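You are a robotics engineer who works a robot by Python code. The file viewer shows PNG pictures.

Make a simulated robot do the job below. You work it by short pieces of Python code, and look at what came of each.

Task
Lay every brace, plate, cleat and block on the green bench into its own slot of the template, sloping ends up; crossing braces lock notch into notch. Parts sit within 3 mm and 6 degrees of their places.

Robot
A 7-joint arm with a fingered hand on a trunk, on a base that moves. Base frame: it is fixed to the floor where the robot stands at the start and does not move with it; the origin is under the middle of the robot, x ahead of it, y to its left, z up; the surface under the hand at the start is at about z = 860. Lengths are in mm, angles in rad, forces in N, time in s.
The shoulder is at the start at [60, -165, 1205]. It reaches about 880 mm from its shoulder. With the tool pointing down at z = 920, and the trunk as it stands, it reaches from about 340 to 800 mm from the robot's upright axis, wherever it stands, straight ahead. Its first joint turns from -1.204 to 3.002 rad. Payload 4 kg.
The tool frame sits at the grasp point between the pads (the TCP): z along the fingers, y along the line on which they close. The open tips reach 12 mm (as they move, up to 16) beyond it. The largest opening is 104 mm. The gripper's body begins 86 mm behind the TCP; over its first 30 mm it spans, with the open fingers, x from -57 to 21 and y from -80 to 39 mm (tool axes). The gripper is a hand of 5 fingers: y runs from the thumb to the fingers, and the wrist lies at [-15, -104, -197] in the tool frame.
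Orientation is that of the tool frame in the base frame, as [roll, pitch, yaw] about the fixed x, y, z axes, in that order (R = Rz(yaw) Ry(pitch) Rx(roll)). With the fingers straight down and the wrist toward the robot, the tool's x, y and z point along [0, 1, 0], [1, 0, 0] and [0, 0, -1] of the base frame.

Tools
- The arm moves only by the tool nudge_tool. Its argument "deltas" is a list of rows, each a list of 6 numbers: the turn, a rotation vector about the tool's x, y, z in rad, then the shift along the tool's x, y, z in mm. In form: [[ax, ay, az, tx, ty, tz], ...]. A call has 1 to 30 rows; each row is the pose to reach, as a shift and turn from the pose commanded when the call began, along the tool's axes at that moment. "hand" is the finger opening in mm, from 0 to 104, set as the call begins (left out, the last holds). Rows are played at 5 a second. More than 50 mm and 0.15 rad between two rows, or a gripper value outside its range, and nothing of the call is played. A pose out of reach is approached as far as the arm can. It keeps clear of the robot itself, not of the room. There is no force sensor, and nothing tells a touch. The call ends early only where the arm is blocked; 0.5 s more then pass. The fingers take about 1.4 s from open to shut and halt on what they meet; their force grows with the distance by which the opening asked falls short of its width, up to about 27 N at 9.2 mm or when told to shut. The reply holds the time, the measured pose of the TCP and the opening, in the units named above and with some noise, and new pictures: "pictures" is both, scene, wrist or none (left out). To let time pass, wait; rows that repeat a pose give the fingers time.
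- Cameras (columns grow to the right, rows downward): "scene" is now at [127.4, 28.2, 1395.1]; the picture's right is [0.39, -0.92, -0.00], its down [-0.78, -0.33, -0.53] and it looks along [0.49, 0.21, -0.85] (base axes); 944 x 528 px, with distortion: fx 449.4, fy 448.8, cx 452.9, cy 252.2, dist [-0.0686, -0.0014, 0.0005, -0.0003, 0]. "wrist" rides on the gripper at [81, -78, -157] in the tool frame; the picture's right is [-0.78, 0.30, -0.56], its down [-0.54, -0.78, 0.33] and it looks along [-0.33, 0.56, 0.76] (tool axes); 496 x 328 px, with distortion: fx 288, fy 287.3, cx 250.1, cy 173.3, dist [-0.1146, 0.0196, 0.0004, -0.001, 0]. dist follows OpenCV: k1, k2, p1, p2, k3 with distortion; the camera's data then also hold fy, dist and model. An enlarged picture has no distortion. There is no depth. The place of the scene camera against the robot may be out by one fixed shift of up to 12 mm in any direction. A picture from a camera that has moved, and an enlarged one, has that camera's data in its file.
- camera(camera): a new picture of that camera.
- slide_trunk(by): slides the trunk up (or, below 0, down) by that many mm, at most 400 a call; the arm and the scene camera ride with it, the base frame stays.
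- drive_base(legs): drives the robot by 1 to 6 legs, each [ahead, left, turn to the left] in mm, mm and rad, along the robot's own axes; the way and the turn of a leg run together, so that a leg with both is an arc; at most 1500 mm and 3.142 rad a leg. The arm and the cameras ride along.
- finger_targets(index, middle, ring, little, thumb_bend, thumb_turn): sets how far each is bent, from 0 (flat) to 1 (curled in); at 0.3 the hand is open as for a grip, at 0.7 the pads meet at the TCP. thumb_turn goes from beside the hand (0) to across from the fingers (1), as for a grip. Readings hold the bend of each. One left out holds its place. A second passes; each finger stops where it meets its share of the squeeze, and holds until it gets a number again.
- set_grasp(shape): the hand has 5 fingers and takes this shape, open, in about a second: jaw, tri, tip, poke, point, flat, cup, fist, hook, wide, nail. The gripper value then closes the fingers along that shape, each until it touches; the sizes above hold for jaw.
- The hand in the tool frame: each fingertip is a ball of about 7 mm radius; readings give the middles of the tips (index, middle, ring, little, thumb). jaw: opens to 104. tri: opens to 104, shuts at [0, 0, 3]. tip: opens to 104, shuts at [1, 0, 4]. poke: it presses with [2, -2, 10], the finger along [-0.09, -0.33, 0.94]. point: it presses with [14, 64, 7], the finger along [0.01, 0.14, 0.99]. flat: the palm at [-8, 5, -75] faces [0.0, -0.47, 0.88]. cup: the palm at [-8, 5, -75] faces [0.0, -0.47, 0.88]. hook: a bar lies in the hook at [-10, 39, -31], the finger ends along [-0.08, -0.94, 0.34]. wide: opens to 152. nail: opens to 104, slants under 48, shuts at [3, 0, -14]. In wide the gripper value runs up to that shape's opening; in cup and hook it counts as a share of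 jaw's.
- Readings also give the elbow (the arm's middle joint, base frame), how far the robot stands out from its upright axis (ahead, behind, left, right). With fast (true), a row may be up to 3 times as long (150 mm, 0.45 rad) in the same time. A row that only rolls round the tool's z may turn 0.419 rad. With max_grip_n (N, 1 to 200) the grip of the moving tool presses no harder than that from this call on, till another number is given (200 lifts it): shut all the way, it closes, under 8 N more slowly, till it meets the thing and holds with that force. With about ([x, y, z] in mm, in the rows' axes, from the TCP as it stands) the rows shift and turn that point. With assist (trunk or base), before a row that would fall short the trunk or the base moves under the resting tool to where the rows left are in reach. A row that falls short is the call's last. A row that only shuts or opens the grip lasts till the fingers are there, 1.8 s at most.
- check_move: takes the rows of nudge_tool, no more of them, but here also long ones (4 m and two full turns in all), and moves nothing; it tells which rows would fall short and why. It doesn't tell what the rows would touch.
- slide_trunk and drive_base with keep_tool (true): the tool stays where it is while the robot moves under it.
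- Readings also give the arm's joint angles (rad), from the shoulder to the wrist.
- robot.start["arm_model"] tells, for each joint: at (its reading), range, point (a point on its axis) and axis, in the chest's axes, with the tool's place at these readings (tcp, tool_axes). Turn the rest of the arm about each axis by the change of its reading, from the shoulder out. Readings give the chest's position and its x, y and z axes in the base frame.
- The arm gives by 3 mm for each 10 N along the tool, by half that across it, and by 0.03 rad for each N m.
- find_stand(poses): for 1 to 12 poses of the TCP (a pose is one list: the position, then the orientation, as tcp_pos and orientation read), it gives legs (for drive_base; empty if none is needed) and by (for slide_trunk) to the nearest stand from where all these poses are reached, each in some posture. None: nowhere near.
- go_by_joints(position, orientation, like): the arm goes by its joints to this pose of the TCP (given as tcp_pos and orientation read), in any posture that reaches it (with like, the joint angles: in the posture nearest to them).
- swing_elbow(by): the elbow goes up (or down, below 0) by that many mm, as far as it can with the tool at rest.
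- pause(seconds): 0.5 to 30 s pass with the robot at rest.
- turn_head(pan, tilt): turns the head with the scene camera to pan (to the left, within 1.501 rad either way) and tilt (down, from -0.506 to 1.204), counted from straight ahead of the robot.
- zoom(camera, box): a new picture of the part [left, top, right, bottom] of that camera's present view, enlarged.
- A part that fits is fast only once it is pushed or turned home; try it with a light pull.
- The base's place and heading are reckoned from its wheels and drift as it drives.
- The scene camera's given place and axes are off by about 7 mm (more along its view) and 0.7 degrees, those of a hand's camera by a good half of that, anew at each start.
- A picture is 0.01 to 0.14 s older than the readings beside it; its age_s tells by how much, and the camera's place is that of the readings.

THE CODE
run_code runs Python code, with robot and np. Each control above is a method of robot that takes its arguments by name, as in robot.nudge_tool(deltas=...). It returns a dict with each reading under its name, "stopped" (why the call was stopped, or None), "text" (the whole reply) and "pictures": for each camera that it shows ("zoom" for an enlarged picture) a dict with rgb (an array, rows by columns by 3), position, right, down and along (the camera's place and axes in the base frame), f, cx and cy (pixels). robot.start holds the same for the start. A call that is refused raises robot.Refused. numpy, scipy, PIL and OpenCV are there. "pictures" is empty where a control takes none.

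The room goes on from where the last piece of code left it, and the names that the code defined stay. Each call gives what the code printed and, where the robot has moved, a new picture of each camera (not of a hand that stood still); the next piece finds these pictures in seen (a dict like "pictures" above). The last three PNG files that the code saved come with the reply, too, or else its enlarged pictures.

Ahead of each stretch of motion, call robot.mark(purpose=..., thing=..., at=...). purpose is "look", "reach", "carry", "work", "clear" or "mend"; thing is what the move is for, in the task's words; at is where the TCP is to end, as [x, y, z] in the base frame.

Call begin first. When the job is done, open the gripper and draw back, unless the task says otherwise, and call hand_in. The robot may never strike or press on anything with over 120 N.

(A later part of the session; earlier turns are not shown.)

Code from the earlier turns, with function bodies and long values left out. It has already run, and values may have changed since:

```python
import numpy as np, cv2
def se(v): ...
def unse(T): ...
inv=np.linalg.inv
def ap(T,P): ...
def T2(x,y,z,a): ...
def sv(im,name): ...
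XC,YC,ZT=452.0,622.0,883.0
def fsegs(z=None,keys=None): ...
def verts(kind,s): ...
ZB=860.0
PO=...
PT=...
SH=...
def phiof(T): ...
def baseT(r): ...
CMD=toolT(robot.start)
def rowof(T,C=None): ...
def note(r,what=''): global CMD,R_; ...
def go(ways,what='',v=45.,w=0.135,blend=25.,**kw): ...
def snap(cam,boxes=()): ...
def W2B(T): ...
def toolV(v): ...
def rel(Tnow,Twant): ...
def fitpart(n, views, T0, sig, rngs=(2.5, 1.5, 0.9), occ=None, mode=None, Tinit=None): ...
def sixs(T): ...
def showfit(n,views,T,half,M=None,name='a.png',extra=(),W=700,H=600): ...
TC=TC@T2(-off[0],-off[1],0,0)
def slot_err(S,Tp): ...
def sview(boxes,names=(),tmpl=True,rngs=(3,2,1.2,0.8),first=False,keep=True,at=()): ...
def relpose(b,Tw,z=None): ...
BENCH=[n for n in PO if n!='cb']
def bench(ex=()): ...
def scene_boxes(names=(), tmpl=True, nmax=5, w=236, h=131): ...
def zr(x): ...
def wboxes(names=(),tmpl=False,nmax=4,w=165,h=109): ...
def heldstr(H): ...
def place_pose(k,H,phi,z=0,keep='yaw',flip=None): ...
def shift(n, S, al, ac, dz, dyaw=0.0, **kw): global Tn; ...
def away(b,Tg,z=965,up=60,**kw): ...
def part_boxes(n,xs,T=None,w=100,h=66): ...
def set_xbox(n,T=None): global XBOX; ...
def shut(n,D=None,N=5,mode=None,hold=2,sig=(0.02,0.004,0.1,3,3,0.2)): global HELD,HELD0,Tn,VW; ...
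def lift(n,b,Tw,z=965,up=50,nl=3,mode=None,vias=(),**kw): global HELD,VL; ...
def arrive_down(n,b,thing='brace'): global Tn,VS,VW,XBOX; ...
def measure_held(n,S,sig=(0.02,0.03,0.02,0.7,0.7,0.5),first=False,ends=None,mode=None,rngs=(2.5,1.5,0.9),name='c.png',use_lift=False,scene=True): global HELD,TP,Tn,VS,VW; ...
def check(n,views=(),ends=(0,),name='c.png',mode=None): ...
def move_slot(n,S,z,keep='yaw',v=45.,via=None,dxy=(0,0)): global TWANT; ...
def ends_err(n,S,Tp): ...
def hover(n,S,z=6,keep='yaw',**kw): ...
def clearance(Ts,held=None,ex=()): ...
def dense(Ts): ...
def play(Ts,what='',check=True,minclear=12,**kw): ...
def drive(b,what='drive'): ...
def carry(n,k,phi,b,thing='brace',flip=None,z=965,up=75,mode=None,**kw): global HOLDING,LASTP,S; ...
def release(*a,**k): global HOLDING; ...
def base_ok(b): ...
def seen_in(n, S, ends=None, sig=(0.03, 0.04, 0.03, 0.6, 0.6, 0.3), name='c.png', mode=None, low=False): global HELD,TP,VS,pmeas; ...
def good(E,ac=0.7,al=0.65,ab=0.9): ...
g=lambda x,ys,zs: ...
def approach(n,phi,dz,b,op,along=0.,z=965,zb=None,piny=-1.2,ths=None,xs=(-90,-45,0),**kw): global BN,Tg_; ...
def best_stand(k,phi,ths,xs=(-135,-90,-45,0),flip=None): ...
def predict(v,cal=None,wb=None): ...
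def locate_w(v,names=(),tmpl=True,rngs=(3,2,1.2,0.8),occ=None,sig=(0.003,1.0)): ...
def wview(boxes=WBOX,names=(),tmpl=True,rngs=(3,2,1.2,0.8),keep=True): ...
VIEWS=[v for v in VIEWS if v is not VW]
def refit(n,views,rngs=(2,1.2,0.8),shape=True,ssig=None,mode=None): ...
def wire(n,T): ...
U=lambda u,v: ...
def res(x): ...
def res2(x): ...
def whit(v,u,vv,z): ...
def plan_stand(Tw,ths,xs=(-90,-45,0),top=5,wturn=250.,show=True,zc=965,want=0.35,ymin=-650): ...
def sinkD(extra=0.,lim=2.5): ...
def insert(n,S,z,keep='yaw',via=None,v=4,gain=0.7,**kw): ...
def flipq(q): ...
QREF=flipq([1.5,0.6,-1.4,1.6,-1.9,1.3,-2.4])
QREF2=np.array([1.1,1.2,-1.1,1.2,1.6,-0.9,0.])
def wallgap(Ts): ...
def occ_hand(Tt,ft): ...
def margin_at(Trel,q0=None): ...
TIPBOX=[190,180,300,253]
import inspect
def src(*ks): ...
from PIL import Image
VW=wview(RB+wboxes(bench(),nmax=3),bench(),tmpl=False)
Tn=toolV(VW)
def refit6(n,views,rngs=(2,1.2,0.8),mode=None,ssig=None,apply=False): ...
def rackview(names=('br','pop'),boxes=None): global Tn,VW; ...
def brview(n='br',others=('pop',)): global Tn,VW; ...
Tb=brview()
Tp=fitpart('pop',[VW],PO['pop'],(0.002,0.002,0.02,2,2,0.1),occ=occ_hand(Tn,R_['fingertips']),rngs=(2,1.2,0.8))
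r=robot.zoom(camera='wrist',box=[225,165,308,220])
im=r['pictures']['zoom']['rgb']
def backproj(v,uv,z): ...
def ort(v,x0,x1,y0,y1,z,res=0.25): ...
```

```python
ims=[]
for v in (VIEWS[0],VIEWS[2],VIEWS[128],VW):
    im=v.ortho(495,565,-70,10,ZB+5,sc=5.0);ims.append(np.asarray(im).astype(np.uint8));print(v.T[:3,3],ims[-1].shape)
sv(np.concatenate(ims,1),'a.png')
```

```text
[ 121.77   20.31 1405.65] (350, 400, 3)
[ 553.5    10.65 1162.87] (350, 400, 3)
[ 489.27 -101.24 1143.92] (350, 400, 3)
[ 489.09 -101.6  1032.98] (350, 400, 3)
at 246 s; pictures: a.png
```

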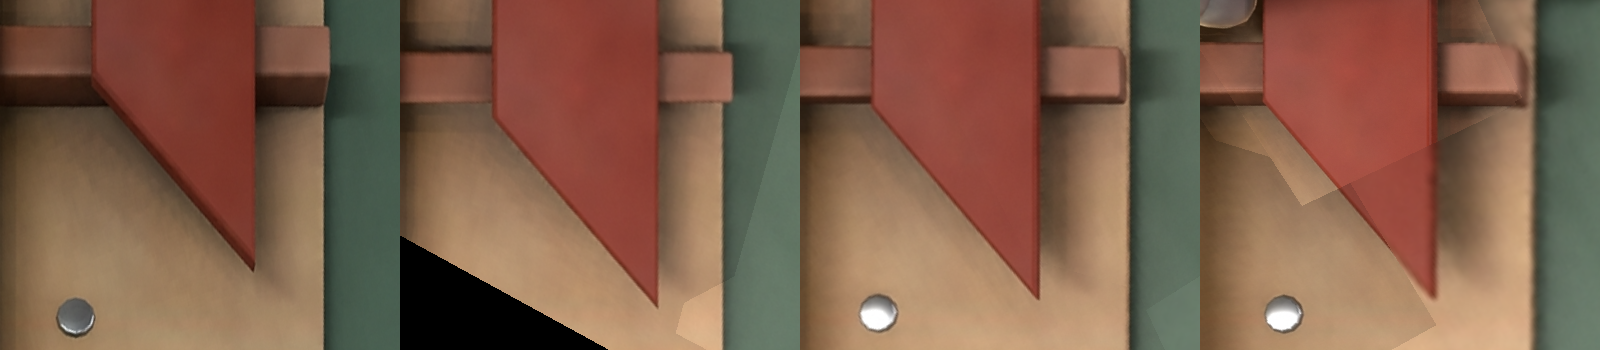

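```python
play([CMD@T2(0,0,1.1,0)],'sink')
Tb=brview()
```

```text
err rot [-4.2  0.  -1. ] pos [ 0.24 -2.31 -1.2 ]
t 246.6 tcp [559.3 -41.5 880.8] phi 88.53 tilt [-0.28  0.16] open 37.0 margin 0.21 base [-5.6, 312.3, 0.675] chest z 1209.7
wrist (464, 0.65, 0.84) vs predicted [-3.6  1.9  2.5] [0.95 0.64 0.28] sd [0.14 0.18 0.23]
fit br [112] med 0.37 in 0.99 sd [2.  2.  1.9] [0.11 0.07 0.1 ]
br moved rot(deg) [ 0.04  0.01 -0.31] pos [ 0.44  0.91 -0.03] | in tool pos [-7.86  1.95  5.97] yaw -0.13 pitch 0.17 roll 0.28 [8.2, 25.8, 4.0] [-9.1, 25.0, 4.3] [-0.1, -27.0, 3.1]
at 247 s; pictures: scene, wrist, 1446_zoom.png, 1447_zoom.png, 1448_zoom.png
```

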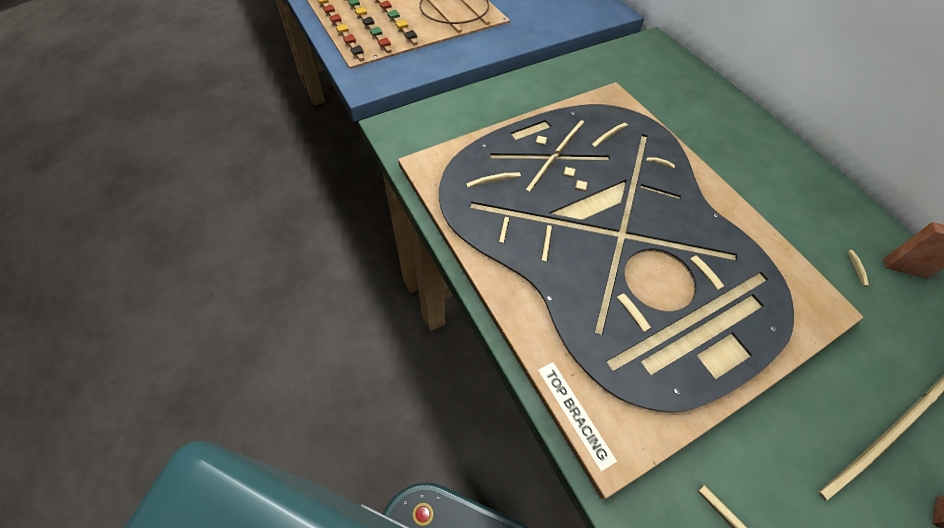

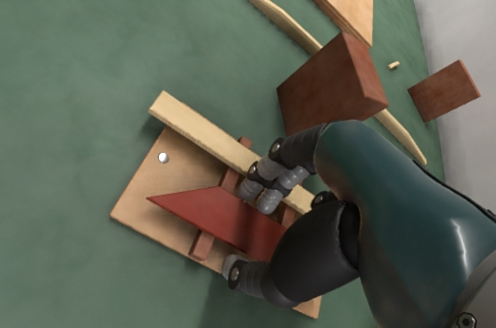

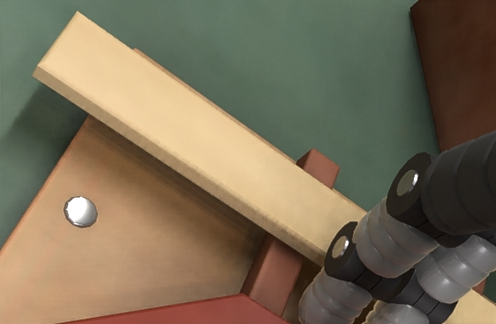

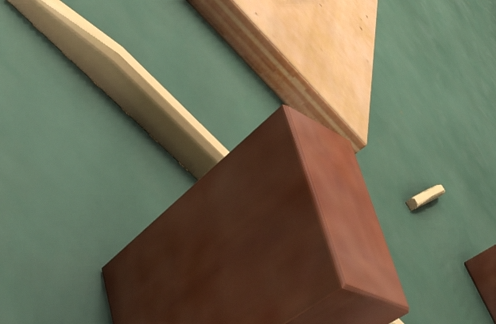

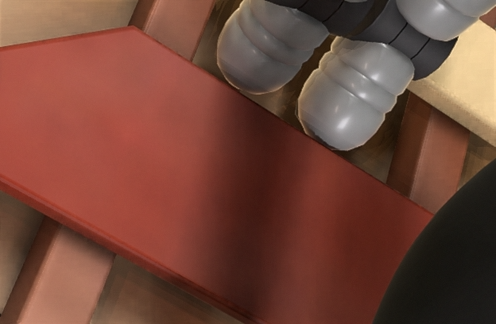

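```python
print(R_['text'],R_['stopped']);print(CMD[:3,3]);src('note');s=open('lib6.py').read();i=s.find('def play');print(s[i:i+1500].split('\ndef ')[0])
Tp=fitpart('pop',[VW],PO['pop'],(0.02,0.002,0.02,2,2,0.1),occ=occ_hand(Tn,R_['fingertips']),rngs=(2,1.2,0.8));print('pop moved',sixs(inv(PO['pop'])@Tp),'in tool',(inv(Tn)@Tp)[:3,3])
```

```text
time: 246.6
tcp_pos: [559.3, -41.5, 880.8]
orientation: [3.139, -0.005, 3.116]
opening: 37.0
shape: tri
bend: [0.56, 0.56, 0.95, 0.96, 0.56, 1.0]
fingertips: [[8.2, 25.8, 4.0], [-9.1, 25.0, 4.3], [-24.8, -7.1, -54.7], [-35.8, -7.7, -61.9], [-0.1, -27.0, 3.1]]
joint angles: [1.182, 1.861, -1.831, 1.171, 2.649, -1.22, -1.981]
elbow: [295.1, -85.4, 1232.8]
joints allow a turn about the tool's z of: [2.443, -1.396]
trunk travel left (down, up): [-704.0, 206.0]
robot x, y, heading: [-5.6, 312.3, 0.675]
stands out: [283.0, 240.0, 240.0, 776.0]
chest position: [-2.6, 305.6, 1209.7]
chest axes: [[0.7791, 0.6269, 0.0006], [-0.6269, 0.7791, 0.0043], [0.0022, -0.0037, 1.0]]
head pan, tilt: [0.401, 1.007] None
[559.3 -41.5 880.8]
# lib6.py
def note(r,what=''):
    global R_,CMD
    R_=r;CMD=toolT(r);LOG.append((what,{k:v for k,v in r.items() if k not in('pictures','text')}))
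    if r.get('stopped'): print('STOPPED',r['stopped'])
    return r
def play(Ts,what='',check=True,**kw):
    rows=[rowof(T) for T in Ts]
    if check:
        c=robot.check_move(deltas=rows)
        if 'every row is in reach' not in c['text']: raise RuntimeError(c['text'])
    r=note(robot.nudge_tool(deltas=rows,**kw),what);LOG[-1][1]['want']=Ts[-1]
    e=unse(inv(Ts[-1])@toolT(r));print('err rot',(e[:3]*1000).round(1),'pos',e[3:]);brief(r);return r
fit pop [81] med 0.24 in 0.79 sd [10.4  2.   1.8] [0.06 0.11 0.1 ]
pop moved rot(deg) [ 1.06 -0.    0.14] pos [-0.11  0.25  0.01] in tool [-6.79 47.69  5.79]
at 247 s; pictures: none, as the robot has not moved
```

```python
T_=CMD@T2(0,-2.2,-2.0,0);play([T_,T_],'ease',hand=34)
Tb=brview()
Tp=fitpart('pop',[VW],PO['pop'],(0.002,0.002,0.02,2,2,0.1),occ=occ_hand(Tn,R_['fingertips']),rngs=(2,1.2,0.8));print('pop moved',sixs(inv(PO['pop'])@Tp),'in tool',(inv(Tn)@Tp)[:3,3])
showfit('br',[VW],Tb,70,W=900,H=600,name='a.png',extra=[(wire('pop',Tp),(0,255,0))])
```

```text
err rot [ 6.2 -7.  -4. ] pos [-1.8   2.34  2.79]
t 247.5 tcp [561.1 -41.4 880. ] phi 88.76 tilt [ 0.11 -0.21] open 36.0 margin 0.22 base [-5.5, 312.4, 0.677] chest z 1209.6
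wrist (466, 0.54, 0.83) vs predicted [-3.9  2.   2.9] [ 1.31 -0.55  0.13] sd [0.13 0.17 0.22]
fit br [105] med 0.35 in 0.99 sd [2. 2. 2.] [0.11 0.08 0.1 ]
br moved rot(deg) [ 0.03  0.02 -0.19] pos [ 0.5   3.3  -0.02] | in tool pos [-7.32  0.36  5.56] yaw -0.08 pitch -0.14 roll 0.04 [9.4, 23.7, 3.6] [-8.9, 24.0, 3.9] [0.0, -25.3, 2.6]
fit pop [81] med 0.38 in 0.79 sd [2. 2. 2.] [0.06 0.11 0.1 ]
pop moved rot(deg) [0.04 0.01 0.16] pos [-0.08  0.18  0.02] in tool [-6.48 48.41  5.18]
at 248 s; pictures: scene, wrist, a.png
```

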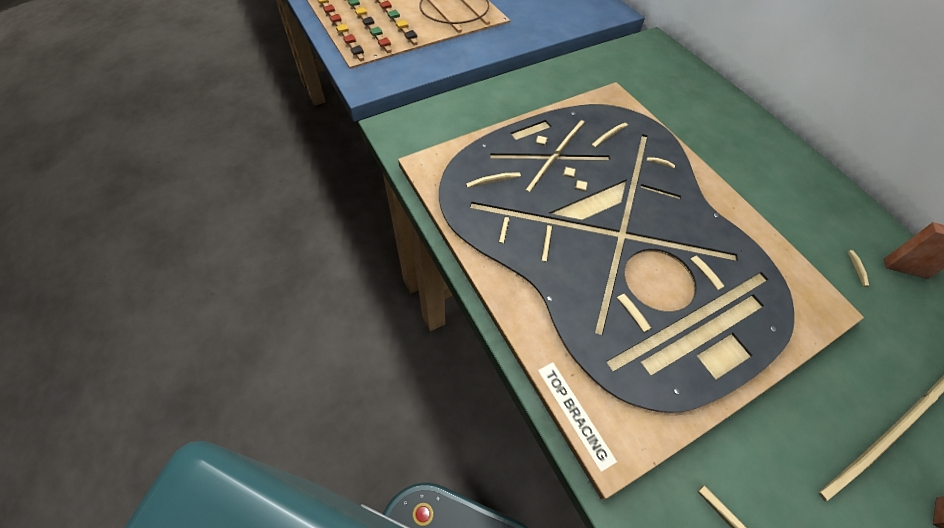

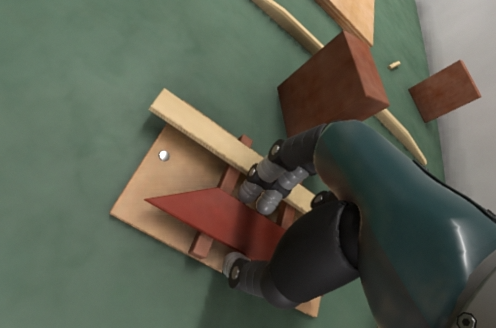

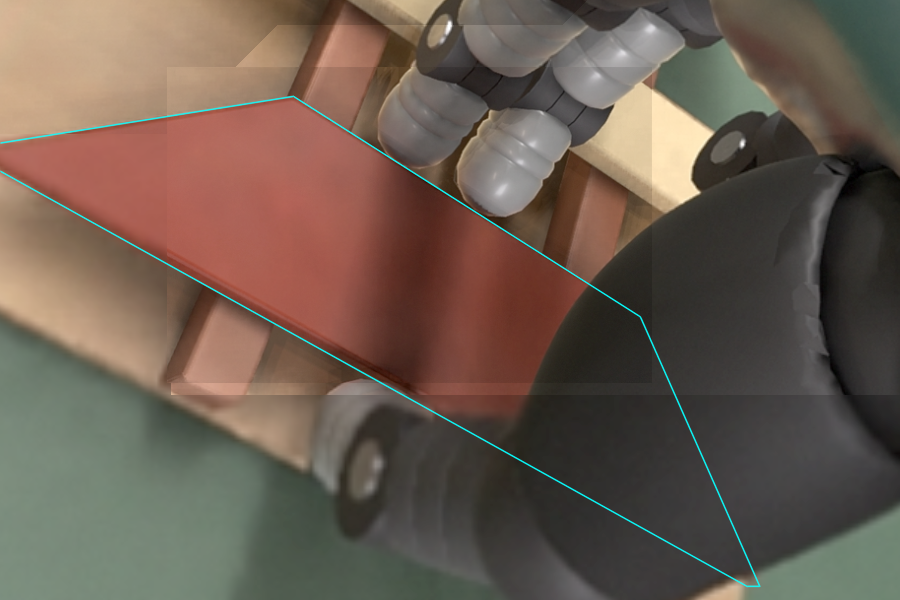

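```python
play([CMD@se([-0.02,0,0,0,0,0.6])],'trim')
Tb=brview();PO['br']=Tb
H_=inv(Tn)@Tb
for i in (0,1,4): print(i,ap(inv(H_),R_['fingertips'][i]))
```

```text
err rot [1.8 5.  1.1] pos [-0.01 -0.29 -0.2 ]
t 248.3 tcp [561.1 -41.7 879.6] phi 88.70 tilt [-0.15  0.84] open 35.1 margin 0.23 base [-5.6, 312.3, 0.675] chest z 1210.0
wrist (466, 0.7, 0.86) vs predicted [-2.5  1.1  0.9] [ 0.62 -0.42  0.5 ] sd [0.15 0.18 0.23]
fit br [71] med 0.27 in 0.92 sd [2.  2.  3.3] [0.13 0.13 0.1 ]
br moved rot(deg) [ 0.    0.01 -0.02] pos [-1.31  1.62 -0.  ] | in tool pos [-9.14  2.51  4.93] yaw -0.25 pitch 0.05 roll 1.03 [8.3, 24.6, 3.6] [-8.9, 24.0, 3.9] [0.0, -25.3, 2.6]
0 [ 17.34 -22.14   1.74]
1 [  0.14 -21.47   1.41]
4 [ 9.26 27.8   1.84]
at 248 s; pictures: scene, wrist, 1467_zoom.png, 1468_zoom.png, 1469_zoom.png
```

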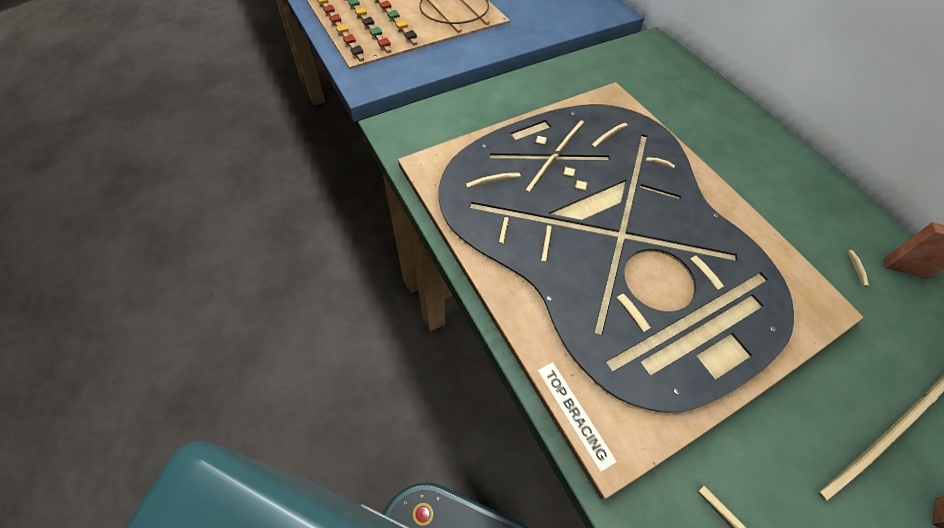

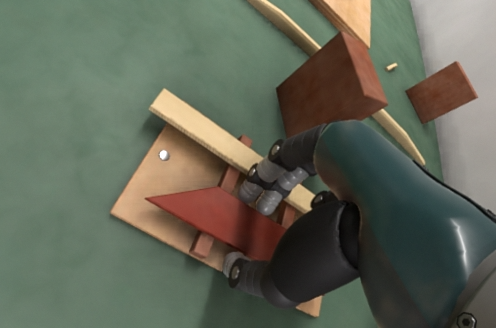

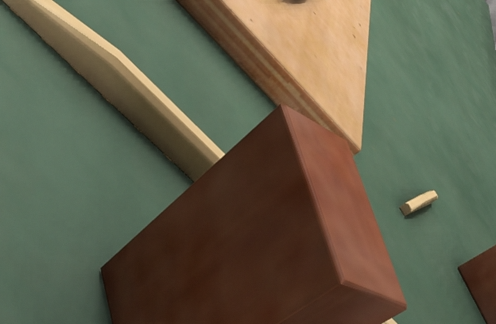

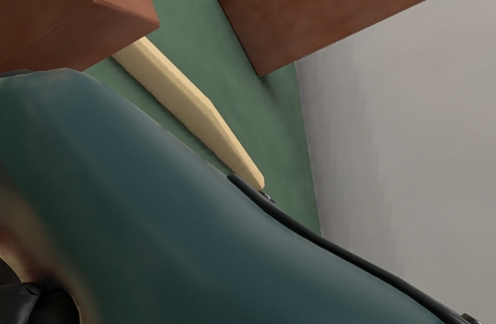

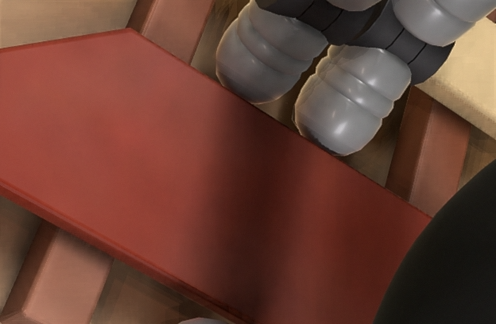

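```python
PO['br']=fitpart('br',[VW],PO['br']@T2(1.8,1.8,0,0),(0.002,0.002,0.02,3,3,0.1),occ=occ_hand(Tn,R_['fingertips']),rngs=(4,2,1.2,0.8));print(heldstr(inv(Tn)@PO['br']))
n='br';XBOX=part_boxes(n,[55],inv(Tn)@PO[n]@T2(0,8,0,0),w=130,h=86)
play([CMD]*3,'shut br',hand=0,max_grip_n=4)
Tb=brview();HELD=HELD0=inv(Tn)@Tb;PO['br']=Tb
for i in (0,1,4): print(i,ap(inv(HELD),R_['fingertips'][i]))
showfit('br',[VW],Tb,70,fitpart.M,W=900,H=600,name='a.png')
```

```text
fit br [112] med 0.35 in 0.99 sd [1.9 1.9 1.9] [0.11 0.07 0.1 ]
pos [-7.29  0.78  4.92] yaw -0.10 pitch 0.07 roll 1.06
err rot [1. 1. 0.] pos [ 1.79 -0.25  0.3 ]
t 249.7 tcp [559.3 -41.9 879.3] phi 88.70 tilt [-0.21  0.78] open 27.1 margin 0.23 base [-5.5, 312.3, 0.675] chest z 1209.2
wrist (470, 0.73, 0.87) vs predicted [-2.1  1.7  1.6] [ 0.76 -0.97  0.95] sd [0.14 0.18 0.23]
fit br [113] med 0.25 in 1.00 sd [1.9 1.9 1.9] [0.11 0.08 0.1 ]
br moved rot(deg) [ 0.04  0.01 -0.78] pos [ 0.05  1.84 -0.03] | in tool pos [-7.12 -1.06  4.47] yaw 0.68 pitch 0.13 roll 0.97 [9.8, 19.5, 3.8] [-7.7, 20.0, 4.2] [-0.3, -23.1, 2.9]
0 [ 17.16 -20.34   1.06]
1 [ -0.33 -21.06   0.63]
4 [ 6.56 22.14  1.21]
at 250 s; pictures: scene, wrist, a.png
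```

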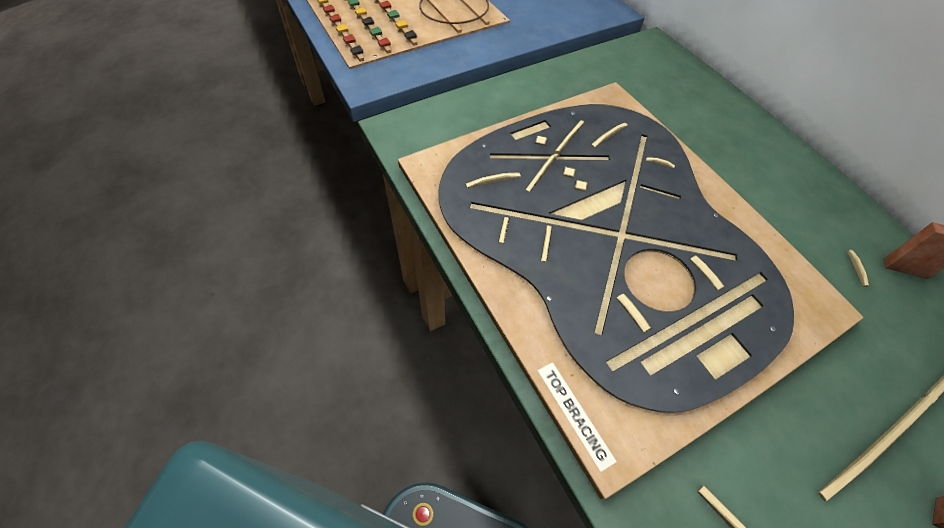

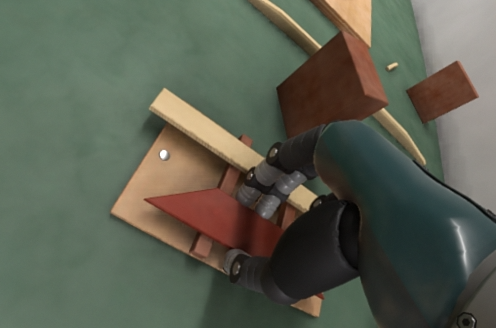

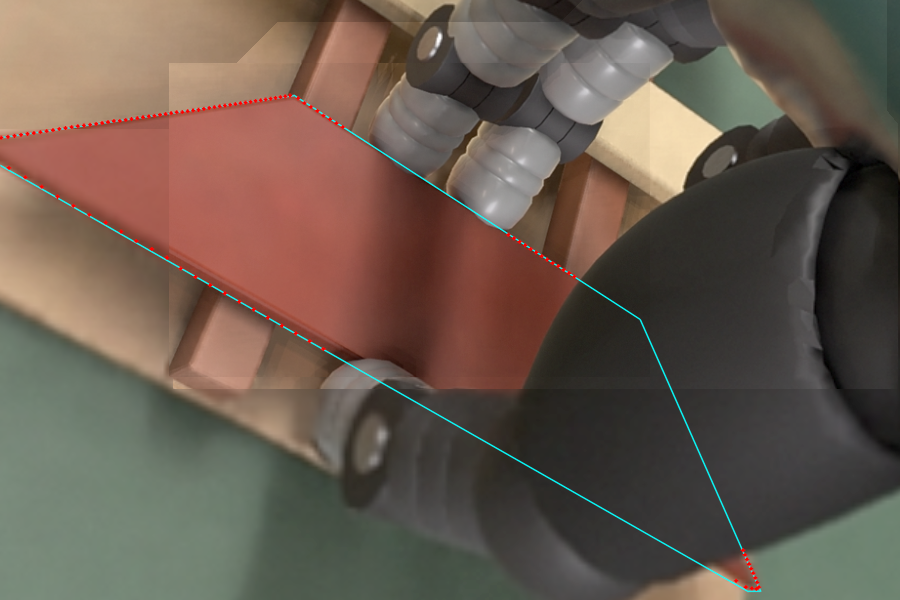

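```python
S,Tw=place_pose('br',HELD,-90);print(S,np.degrees(phiof(Tw)))
HOLDING=LASTP='br'
robot.mark(purpose='carry',thing='bridge plate',at=zr(W2B(Tw)[:3,3]))
play([CMD@T2(0,0,-z,0) for z in (3,9,17,26)],'lift br')
def heldw(n,sig=(0.03,0.05,0.03,1,1,0.5),name='b.png'):
    global VL,HELD
    v=snap('wrist',[TIPBOX]+XBOX+[[400,280,496,328]][:0]);v.T=predict(v);T=toolV(v);VL=v
    Tp=fitpart(n,[v],T@HELD,sig,occ=occ_hand(T,R_['fingertips']),rngs=(4,2.5,1.5,0.9));HELD=inv(T)@Tp;print('held',heldstr(HELD),R_['fingertips'][0],R_['fingertips'][1],R_['fingertips'][4])
    showfit(n,[v],Tp,max(22,min(110,SH[PT[n]][1][0]*(1.1 if n=='br' else 0.62))),fitpart.M,W=800,H=520,name=name)
heldw('br')
```

```text
[[  1.     0.     0.   457.82]
 [  0.     1.     0.   694.93]
 [  0.     0.     1.   883.27]
 [  0.     0.     0.     1.  ]] -89.31982171546316
err rot [ 0.  0. -1.] pos [-0.31 -0.33 -0.51]
t 250.9 tcp [559.7 -42.6 905.8] phi 88.76 tilt [-0.21  0.78] open 26.8 margin 0.28 base [-5.5, 312.3, 0.675] chest z 1209.2
fit br [105] med 0.13 in 1.00 sd [10.2  7.1  3.5] [0.17 0.22 0.41]
held pos [-6.86 -1.18  4.61] yaw -0.13 pitch -2.82 roll 1.73 [9.8, 19.5, 3.8] [-8.1, 19.9, 5.4] [-0.3, -23.1, 2.9]
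at 251 s; pictures: scene, wrist, b.png
```

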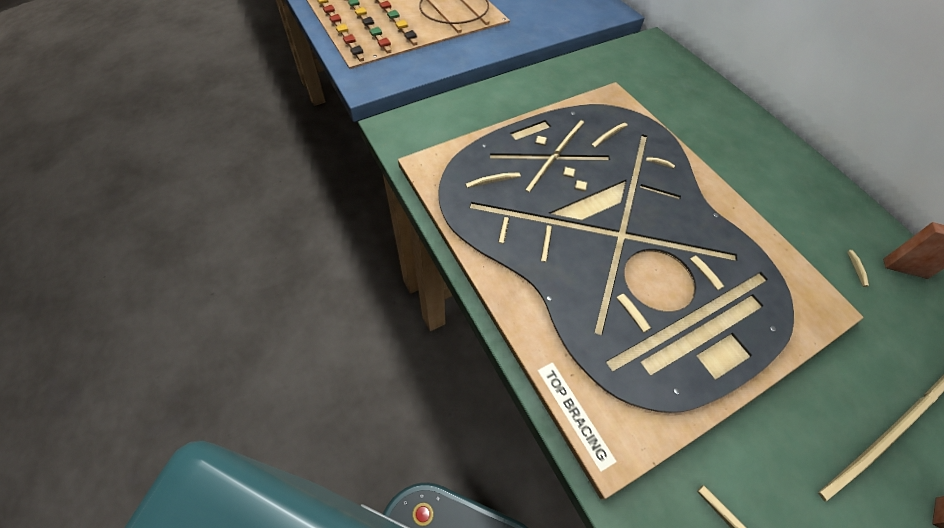

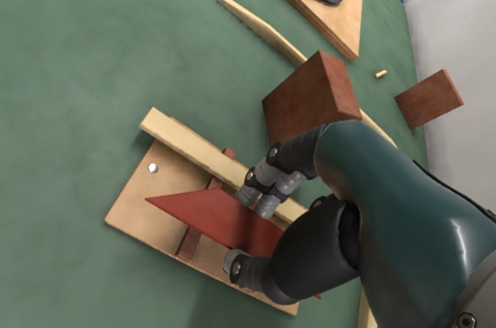

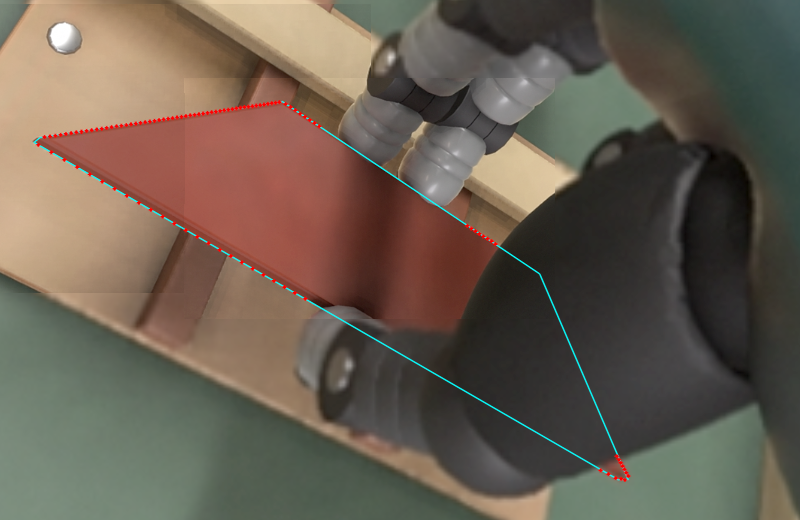

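```python
S,Tw=place_pose('br',HELD,-90)
o2=plan_stand(Tw,[-40,-30,-20,-10],xs=(-135,-90,-45,0),top=14,wturn=150,want=0.4)
print(QREF,QREF2,robot.start['arm_model'].keys() if isinstance(robot.start['arm_model'],dict) else '')
print([j['range'] for j in robot.start['arm_model']['joints']] if 'joints' in robot.start['arm_model'] else robot.start['arm_model'])
```

```text
913 [-135.   1043.74] -20 [ 683.22 -123.79  -70.13] 0.39
920 [-135.   1093.74] -10 [ 660.02 -289.79  -80.13] 0.41
941 [-135.   1043.74] -10 [ 651.34 -240.55  -80.13] 0.37
946 [ -90.   1093.74] -20 [ 658.03 -186.17  -70.13] 0.4
946 [-135.   1093.74] -20 [ 700.32 -170.78  -70.13] 0.44
952 [-90.   793.74] -10 [563.61  -2.16 -80.13] 0.27
959 [-135.    993.74] -20 [666.12 -76.81 -70.13] 0.36
961 [-90.   843.74] -10 [572.3  -51.4  -80.13] 0.28
963 [ -90.   1143.74] -10 [ 624.39 -346.85  -80.13] 0.42
966 [ -90.   1093.74] -30 [680.36 -69.07 -60.13] 0.42
970 [-135.   1143.74] -10 [ 668.71 -339.03  -80.13] 0.47
971 [-135.    993.74] -10 [ 642.66 -191.31  -80.13] 0.34
973 [-135.   1093.74] -30 [719.33 -46.57 -60.13] 0.4
975 [ -90.   1043.74] -30 [655.36 -25.77 -60.13] 0.38
[ 1.5   0.6  -1.4   1.6   1.24 -1.3   0.74] [ 1.1  1.2 -1.1  1.2  1.6 -0.9  0. ] dict_keys(['at', 'range', 'point', 'axis', 'slides', 'tcp', 'tool_axes'])
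{'at': [1.55125, 0.64211, -1.09153, 2.00608, -2.03575, 1.81322, -1.96472], 'range': [[-1.15192, 2.96706], [-0.40143, 2.56563], [-2.56563, 2.56563], [0.03491, 2.51327], [-2.86234, 2.86234], [-2.00713, 2.00713], [-3.00197, 3.00197]], 'point': [[56.8, -92.4, 0.3], [56.8, -162.4, 0.4], [138.4, -223.5, -0.8], [339.8, -351.8, 5.3], [374.3, -264.7, 51.2], [407.2, -69.4, 141.2], [440.5, -69.5, 97.4]], 'axis': [[0.0, -1.0, 0.0022], [-0.0168, -0.0022, -0.9999], [0.8007, -0.599, -0.0122], [-0.2612, -0.3673, 0.8927], [0.1512, 0.8978, 0.4136], [-0.735, 0.3819, -0.5602], [0.6053, -0.0026, -0.796]], 'slides': [False, False, False, False, False, False, False], 'tcp': [512.5, -55.0, -55.6], 'tool_axes': [[-0.0001, 1.0, -0.0034], [1.0, 0.0001, 0.0044], [0.0044, -0.0034, -1.0]]}
at 251 s; pictures: none, as the robot has not moved
```

```python
bn=o2[0][1]
go([CMD@T2(0,0,-85,0),relpose(bn,Tw,990)],'carry br')
BENCH.remove('br')
heldw('br');print(R_['joint angles'])
```

```text
err rot [-1.6  5.  -1.3] pos [-0.53 -1.26  0.9 ]
t 255.9 tcp [603.9 642.8 989.1] phi -31.39 tilt [0.23 0.2 ] open 26.8 margin 0.01 base [-5.6, 312.3, 0.675] chest z 1210.1
fit br [108] med 0.17 in 1.00 sd [10.8  7.9  3.8] [0.17 0.23 0.44]
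held pos [-6.95 -1.55  5.  ] yaw 0.69 pitch -3.07 roll 1.55 [9.8, 19.5, 3.8] [-8.0, 19.5, 4.3] [0.8, -22.7, 3.2]
[1.227, 0.192, -0.948, 1.079, 0.309, -2.002, 1.672]
at 256 s; pictures: scene, wrist, b.png
```

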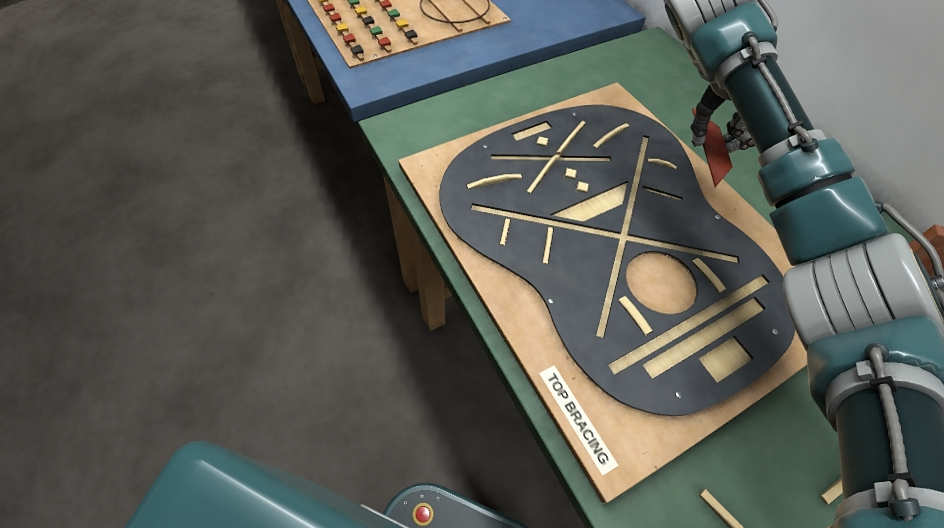

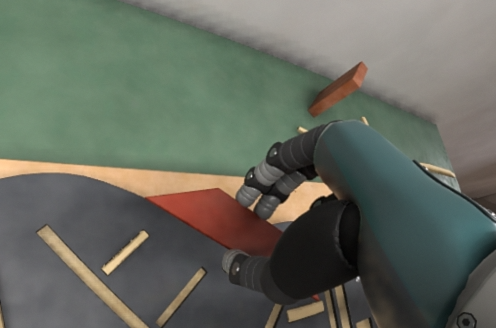

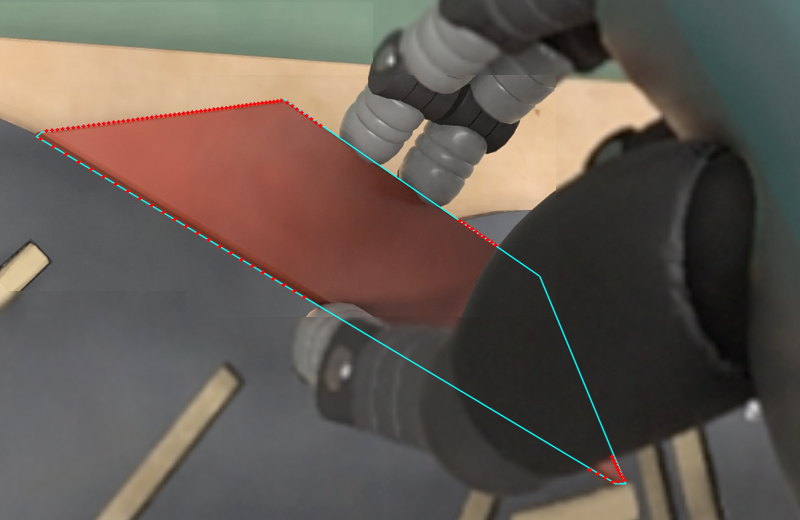

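```python
for D in (T2(0,0,100,0),T2(5,5,100,0.05),T2(-5,-5,100,-0.05),se([0,-0.08,0,0,0,100]),se([0,0.08,0,0,0,100])):
    c=robot.check_move(deltas=[rowof(CMD@se(unse(D)*f)) for f in (0.33,0.66,1)]);print(c['text'][:300])
print(R_['elbow'])
Tr=inv(baseT(R_))@CMD;Tr[2,3]-=100
print(margin_at(Tr,np.array(R_['joint angles'])),margin_at(Tr,QREF))
```

```text
every row is in reach
fingertips at the last pose, as now bent (base frame): [[627.0, 640.0, 886.0], [618.0, 625.0, 886.0], [587.0, 624.0, 952.0], [581.0, 615.0, 958.0], [586.0, 656.0, 887.0]]
every row is in reach
fingertips at the last pose, as now bent (base frame): [[634.0, 641.0, 886.0], [624.0, 626.0, 886.0], [593.0, 627.0, 952.0], [587.0, 618.0, 958.0], [594.0, 658.0, 887.0]]
every row is in reach
fingertips at the last pose, as now bent (base frame): [[620.0, 639.0, 886.0], [612.0, 624.0, 886.0], [581.0, 622.0, 952.0], [576.0, 612.0, 958.0], [579.0, 653.0, 887.0]]
every row is in reach
fingertips at the last pose, as now bent (base frame): [[627.0, 640.0, 885.0], [618.0, 625.0, 886.0], [589.0, 629.0, 953.0], [584.0, 620.0, 960.0], [586.0, 655.0, 887.0]]
every row is in reach
fingertips at the last pose, as now bent (base frame): [[627.0, 640.0, 887.0], [618.0, 626.0, 885.0], [584.0, 620.0, 949.0], [578.0, 611.0, 955.0], [586.0, 656.0, 887.0]]
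[426.9, 382.2, 1105.9]
(np.float64(0.23770253873339486), array([ 1.21,  0.24, -1.27,  1.  ,  0.56, -1.77,  1.88])) (np.float64(0.39296875298006717), array([ 1.43,  0.25, -1.73,  1.  ,  0.98, -1.61,  2.04]))
at 256 s; pictures: scene, wrist
```

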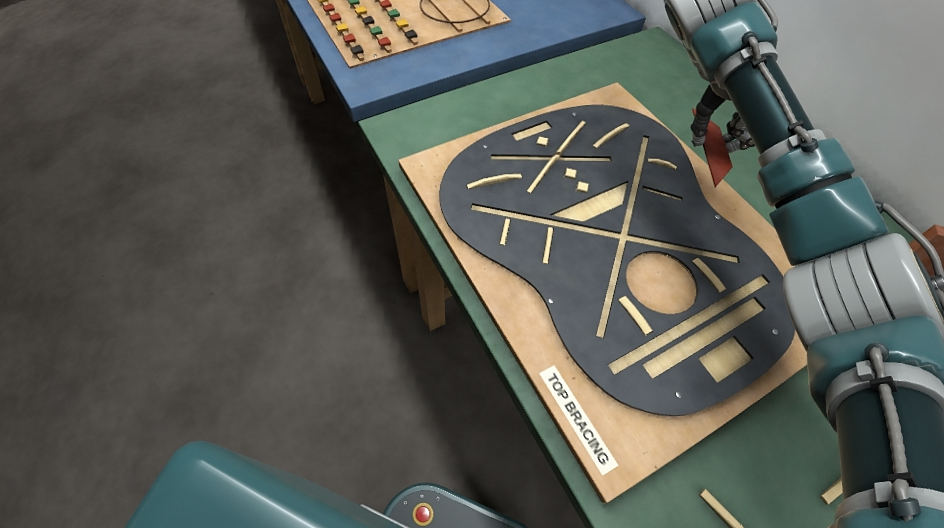

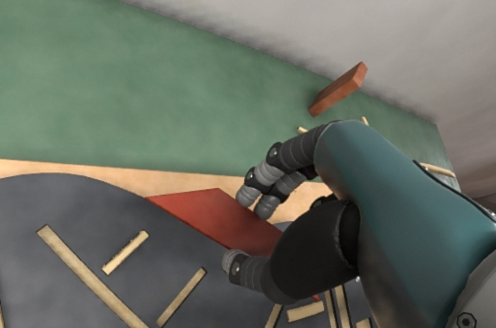

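```python
drive(bn)
VS=sview(scene_boxes(bench(),nmax=3),bench(),first=True,at=[ap(Tw@HELD,[x,0,100]) for x in (-40,40)])
def measure_br(S,sig=(0.02,0.03,0.02,0.7,0.7,0.5),rngs=(2.5,1.5,0.9),fresh=True,n='br',ends=(-45,45)):
    global VW,VS,Tn,HELD,TP
    Tp=predict(snap('wrist'))@inv(TC)@HELD
    if fresh: VS=sview(scene_boxes(bench(),nmax=3),bench(),at=[ap(Tp,[x,0,3]) for x in ends])
    VW=wview(wboxes(bench(),True,nmax=4)+[TIPBOX]+XBOX+[[280,265,363,320]],bench());Tn=toolV(VW);vs=[VW,VS]
    TP=fitpart(n,vs,Tn@HELD,sig,occ=occ_hand(Tn,R_['fingertips']),rngs=rngs);HELD=inv(Tn)@TP
    print('held',heldstr(HELD));print(slot_err(S,TP))
    showfit(n,vs,TP,SH[PT[n]][1][0]*(1.25 if n=='br' else 0.62),fitpart.M,W=700,H=480,name='c.png',extra=[(fsegs(keys=[n]),(0,255,0))])
    C=ap(inv(S)@TP,verts(*SH[PT[n]])[::2]);print('corners off',(C-verts(*SH[PT[n]])[::2]).tolist().__repr__()[:0],np.round(C-verts(*SH[PT[n]])[::2],2).tolist())
    print('tips above template',[round(ap(Tn,R_['fingertips'][i])[2]-7-ZT,1) for i in (0,1,4)])
measure_br(S)
```

```text
t 260.3 tcp [457.7 666.4 987.4] phi -91.60 tilt [ 0.17 -0.15] open 26.3 margin 0.01 base [-136.3, 1031.2, -0.374] chest z 1210.2
want [-135.   1043.74   -0.35] odo [-144.01 1031.82   -0.35]
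coarse [ 0. 19. 21.] 6209
scene (1034, 0.34, 0.92) shift at work [-0.73  1.29  0.09]
scene (993, 0.29, 0.95) shift at work [0.05 0.02 0.21]
wrist (989, 0.46, 1.0) vs predicted [ 0.9 -0.  -0.8] [0.57 0.21 0.12] sd [0.05 0.03 0.12]
fit br [113, 135] med 0.26 in 0.95 sd [3.  1.3 1. ] [0.07 0.04 0.07]
held pos [-7.28 -0.49  6.54] yaw 1.66 pitch -1.27 roll -0.14
part in slot: along -0.37 across 8.06 above 95.03 | yaw -0.88 pitch -1.39 roll -0.21 deg
corners off  [[-0.09, 9.18, 93.19], [-0.59, 8.63, 94.19], [-0.62, 7.5, 95.98], [-0.15, 6.94, 96.76]]
tips above template [np.float64(90.1), np.float64(90.3), np.float64(91.4)]
at 260 s; pictures: scene, wrist, c.png
```

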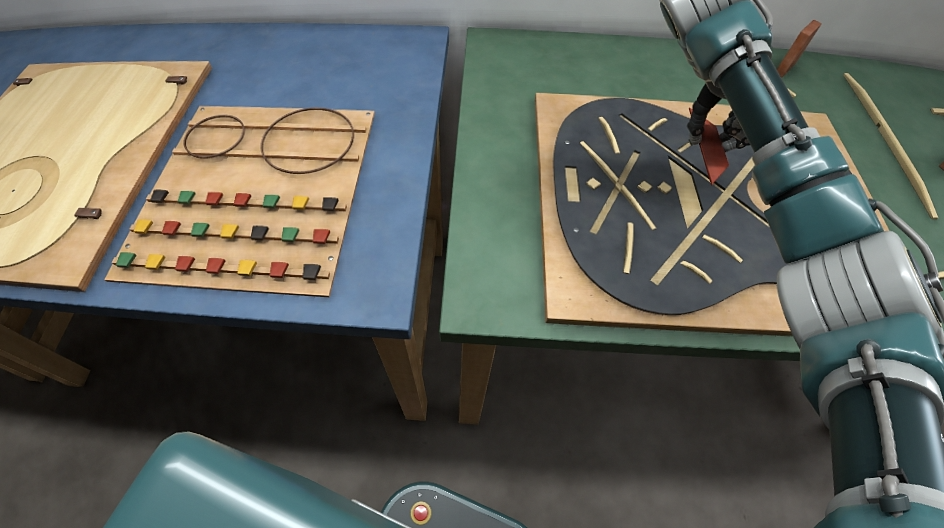

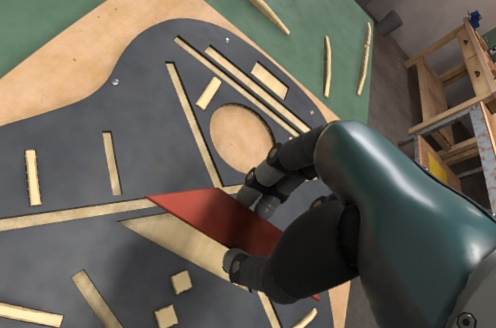

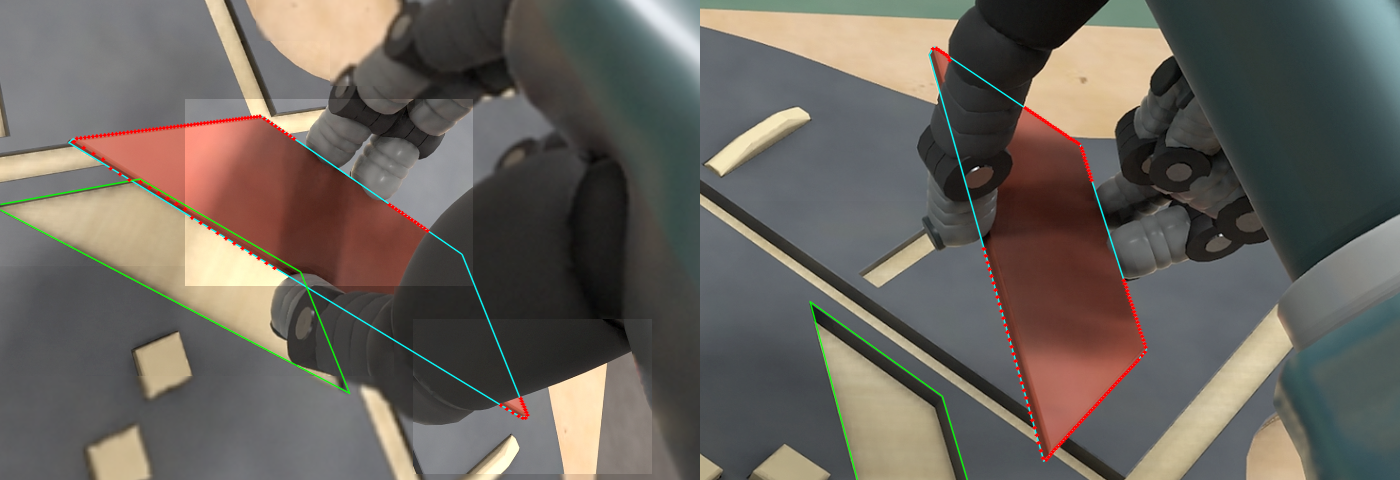

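```python
H2=HELD.copy()
for v in (VL,VW):
    T=toolV(v);Tp=fitpart('br',[v],T@H2,(0.03,0.05,0.03,1,1,3),occ=occ_hand(T,R_['fingertips']),rngs=(3,1.5,0.9));print(heldstr(inv(T)@Tp))
print(R_['fingertips'])
showfit('br',[VS],TP,40,W=900,H=600,name='a.png')
```

```text
fit br [109] med 0.12 in 1.00 sd [14.7 10.4  4.6] [0.23 0.35 0.72]
pos [-7.54 -0.48  7.25] yaw 1.26 pitch -1.60 roll -0.49
fit br [115] med 0.16 in 0.91 sd [11.6  9.8  4. ] [0.2  0.32 0.64]
pos [-7.23 -0.54  6.58] yaw 1.83 pitch -0.83 roll -0.20
[[7.9, 20.6, 4.5], [-8.0, 19.5, 4.3], [-24.7, -6.4, -61.7], [-36.0, -6.1, -67.6], [0.8, -22.7, 3.2]]
at 260 s; pictures: a.png
```

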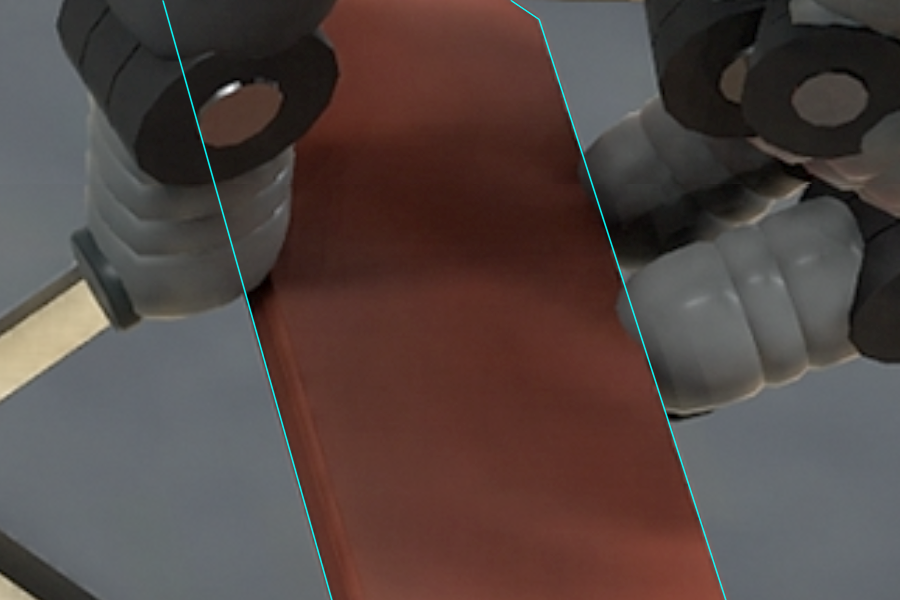

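```python
def tiltpose(S,z0,a,al=0.3,ac=0.): return S@T2(al,ac,z0,0)@se([0,np.radians(a),0,0,0,0])
def tomove(Tp,via=0,v=45.,**kw):
    global TWANT
    TWANT=Tw_=Tp@inv(HELD);up=T2(0,0,via,0)@Tw_
    go(([rel(Tn,up)] if via else [])+[rel(Tn,Tw_)],'slot',v=v,blend=min(15,via*0.6) if via else 1,**kw)
tomove(tiltpose(S,12,-6.5),via=25)
measure_br(S,rngs=(2.5,1.5,0.9,0.6));print(R_['joint angles'])
```

```text
err rot [0.7 4.8 4.5] pos [ 1.47  0.44 -0.57]
t 262.1 tcp [458.9 657.9 905.7] phi -90.98 tilt [ 5.55 -0.13] open 25.5 margin 0.19 base [-136.1, 1031.5, -0.374] chest z 1210.4
scene (1199, 0.25, 0.96) shift at work [0.16 0.01 0.13]
wrist (893, 0.52, 0.99) vs predicted [ 0.2 -0.2 -1.5] [ 0.33 -0.74  0.31] sd [0.03 0.05 0.08]
fit br [103, 146] med 0.22 in 0.99 sd [3.1 1.4 0.9] [0.06 0.04 0.08]
held pos [-7.35 -0.39  6.76] yaw 1.79 pitch -0.84 roll -0.36
part in slot: along 1.89 across 0.04 above 13.03 | yaw -0.31 pitch -6.25 roll -0.28 deg
corners off  [[2.41, 0.41, 4.96], [2.02, 0.23, 9.1], [1.58, -0.15, 17.12], [1.54, -0.33, 20.96]]
tips above template [np.float64(9.8), np.float64(8.5), np.float64(10.3)]
[1.066, 0.236, -0.946, 1.124, 0.241, -1.822, 1.766]
at 262 s; pictures: scene, wrist, c.png
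```

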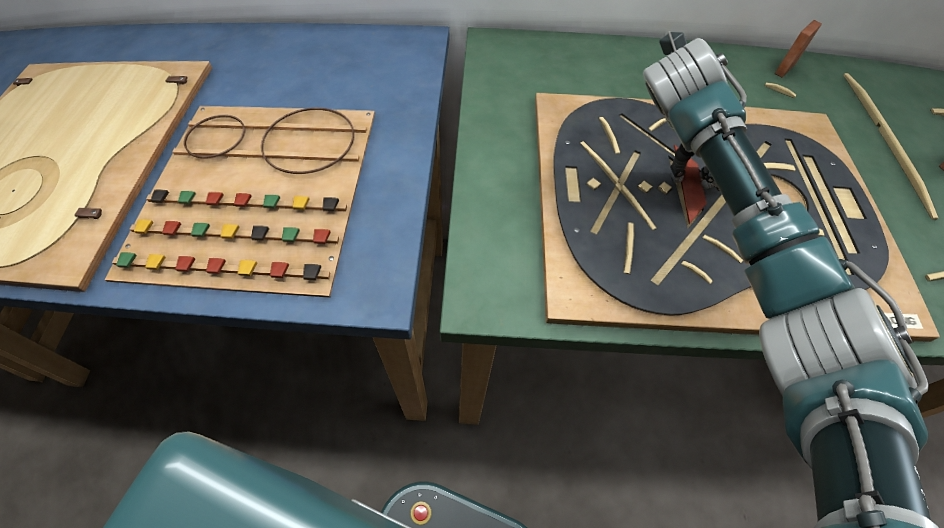

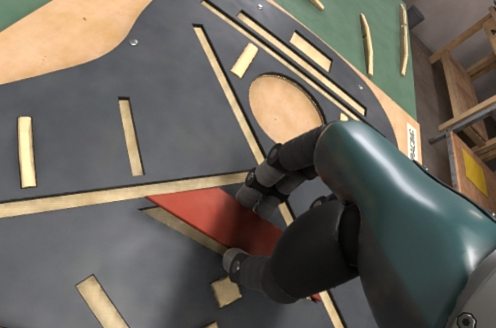

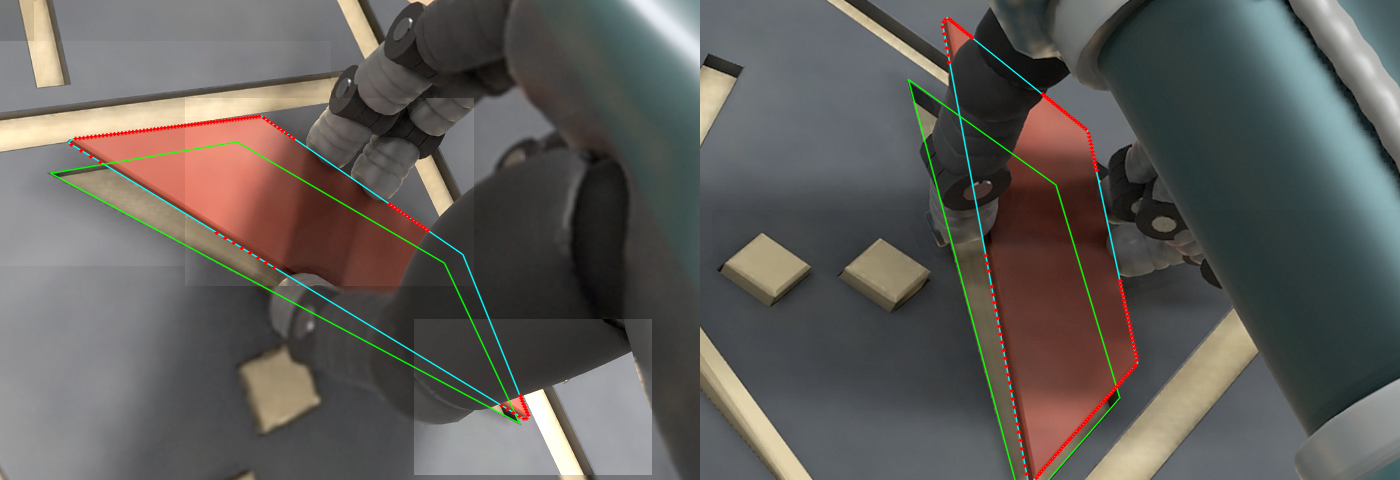

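```python
tomove(tiltpose(S,5.6,-6.5,al=0.5,ac=-0.05),via=3.5,v=5)
measure_br(S,rngs=(2,1.2,0.7))
```

```text
err rot [-2.7 -6.5 -6.8] pos [-0.18 -0.11 -0.23]
t 263.6 tcp [457.3 658.  898.5] phi -90.28 tilt [5.44 0.01] open 27.9 margin 0.20 base [-136.2, 1031.5, -0.374] chest z 1210.5
scene (1192, 0.3, 0.96) shift at work [ 0.33 -0.01 -0.01]
wrist (941, 0.56, 1.0) vs predicted [-0.4  0.3 -0. ] [0.79 0.01 0.33] sd [0.03 0.05 0.08]
fit br [92, 145] med 0.22 in 0.99 sd [3.2 1.6 1.1] [0.07 0.05 0.09]
held pos [-7.52 -0.44  6.37] yaw 1.34 pitch -1.03 roll 1.22
part in slot: along -0.08 across 0.04 above 6.12 | yaw 0.72 pitch -6.36 roll 1.35 deg
corners off  [[0.15, -0.79, -1.67], [0.37, -0.37, 1.67], [-0.09, 0.47, 9.84], [-0.76, 0.87, 14.63]]
tips above template [np.float64(3.2), np.float64(1.2), np.float64(3.1)]
at 264 s; pictures: scene, wrist, c.png
```

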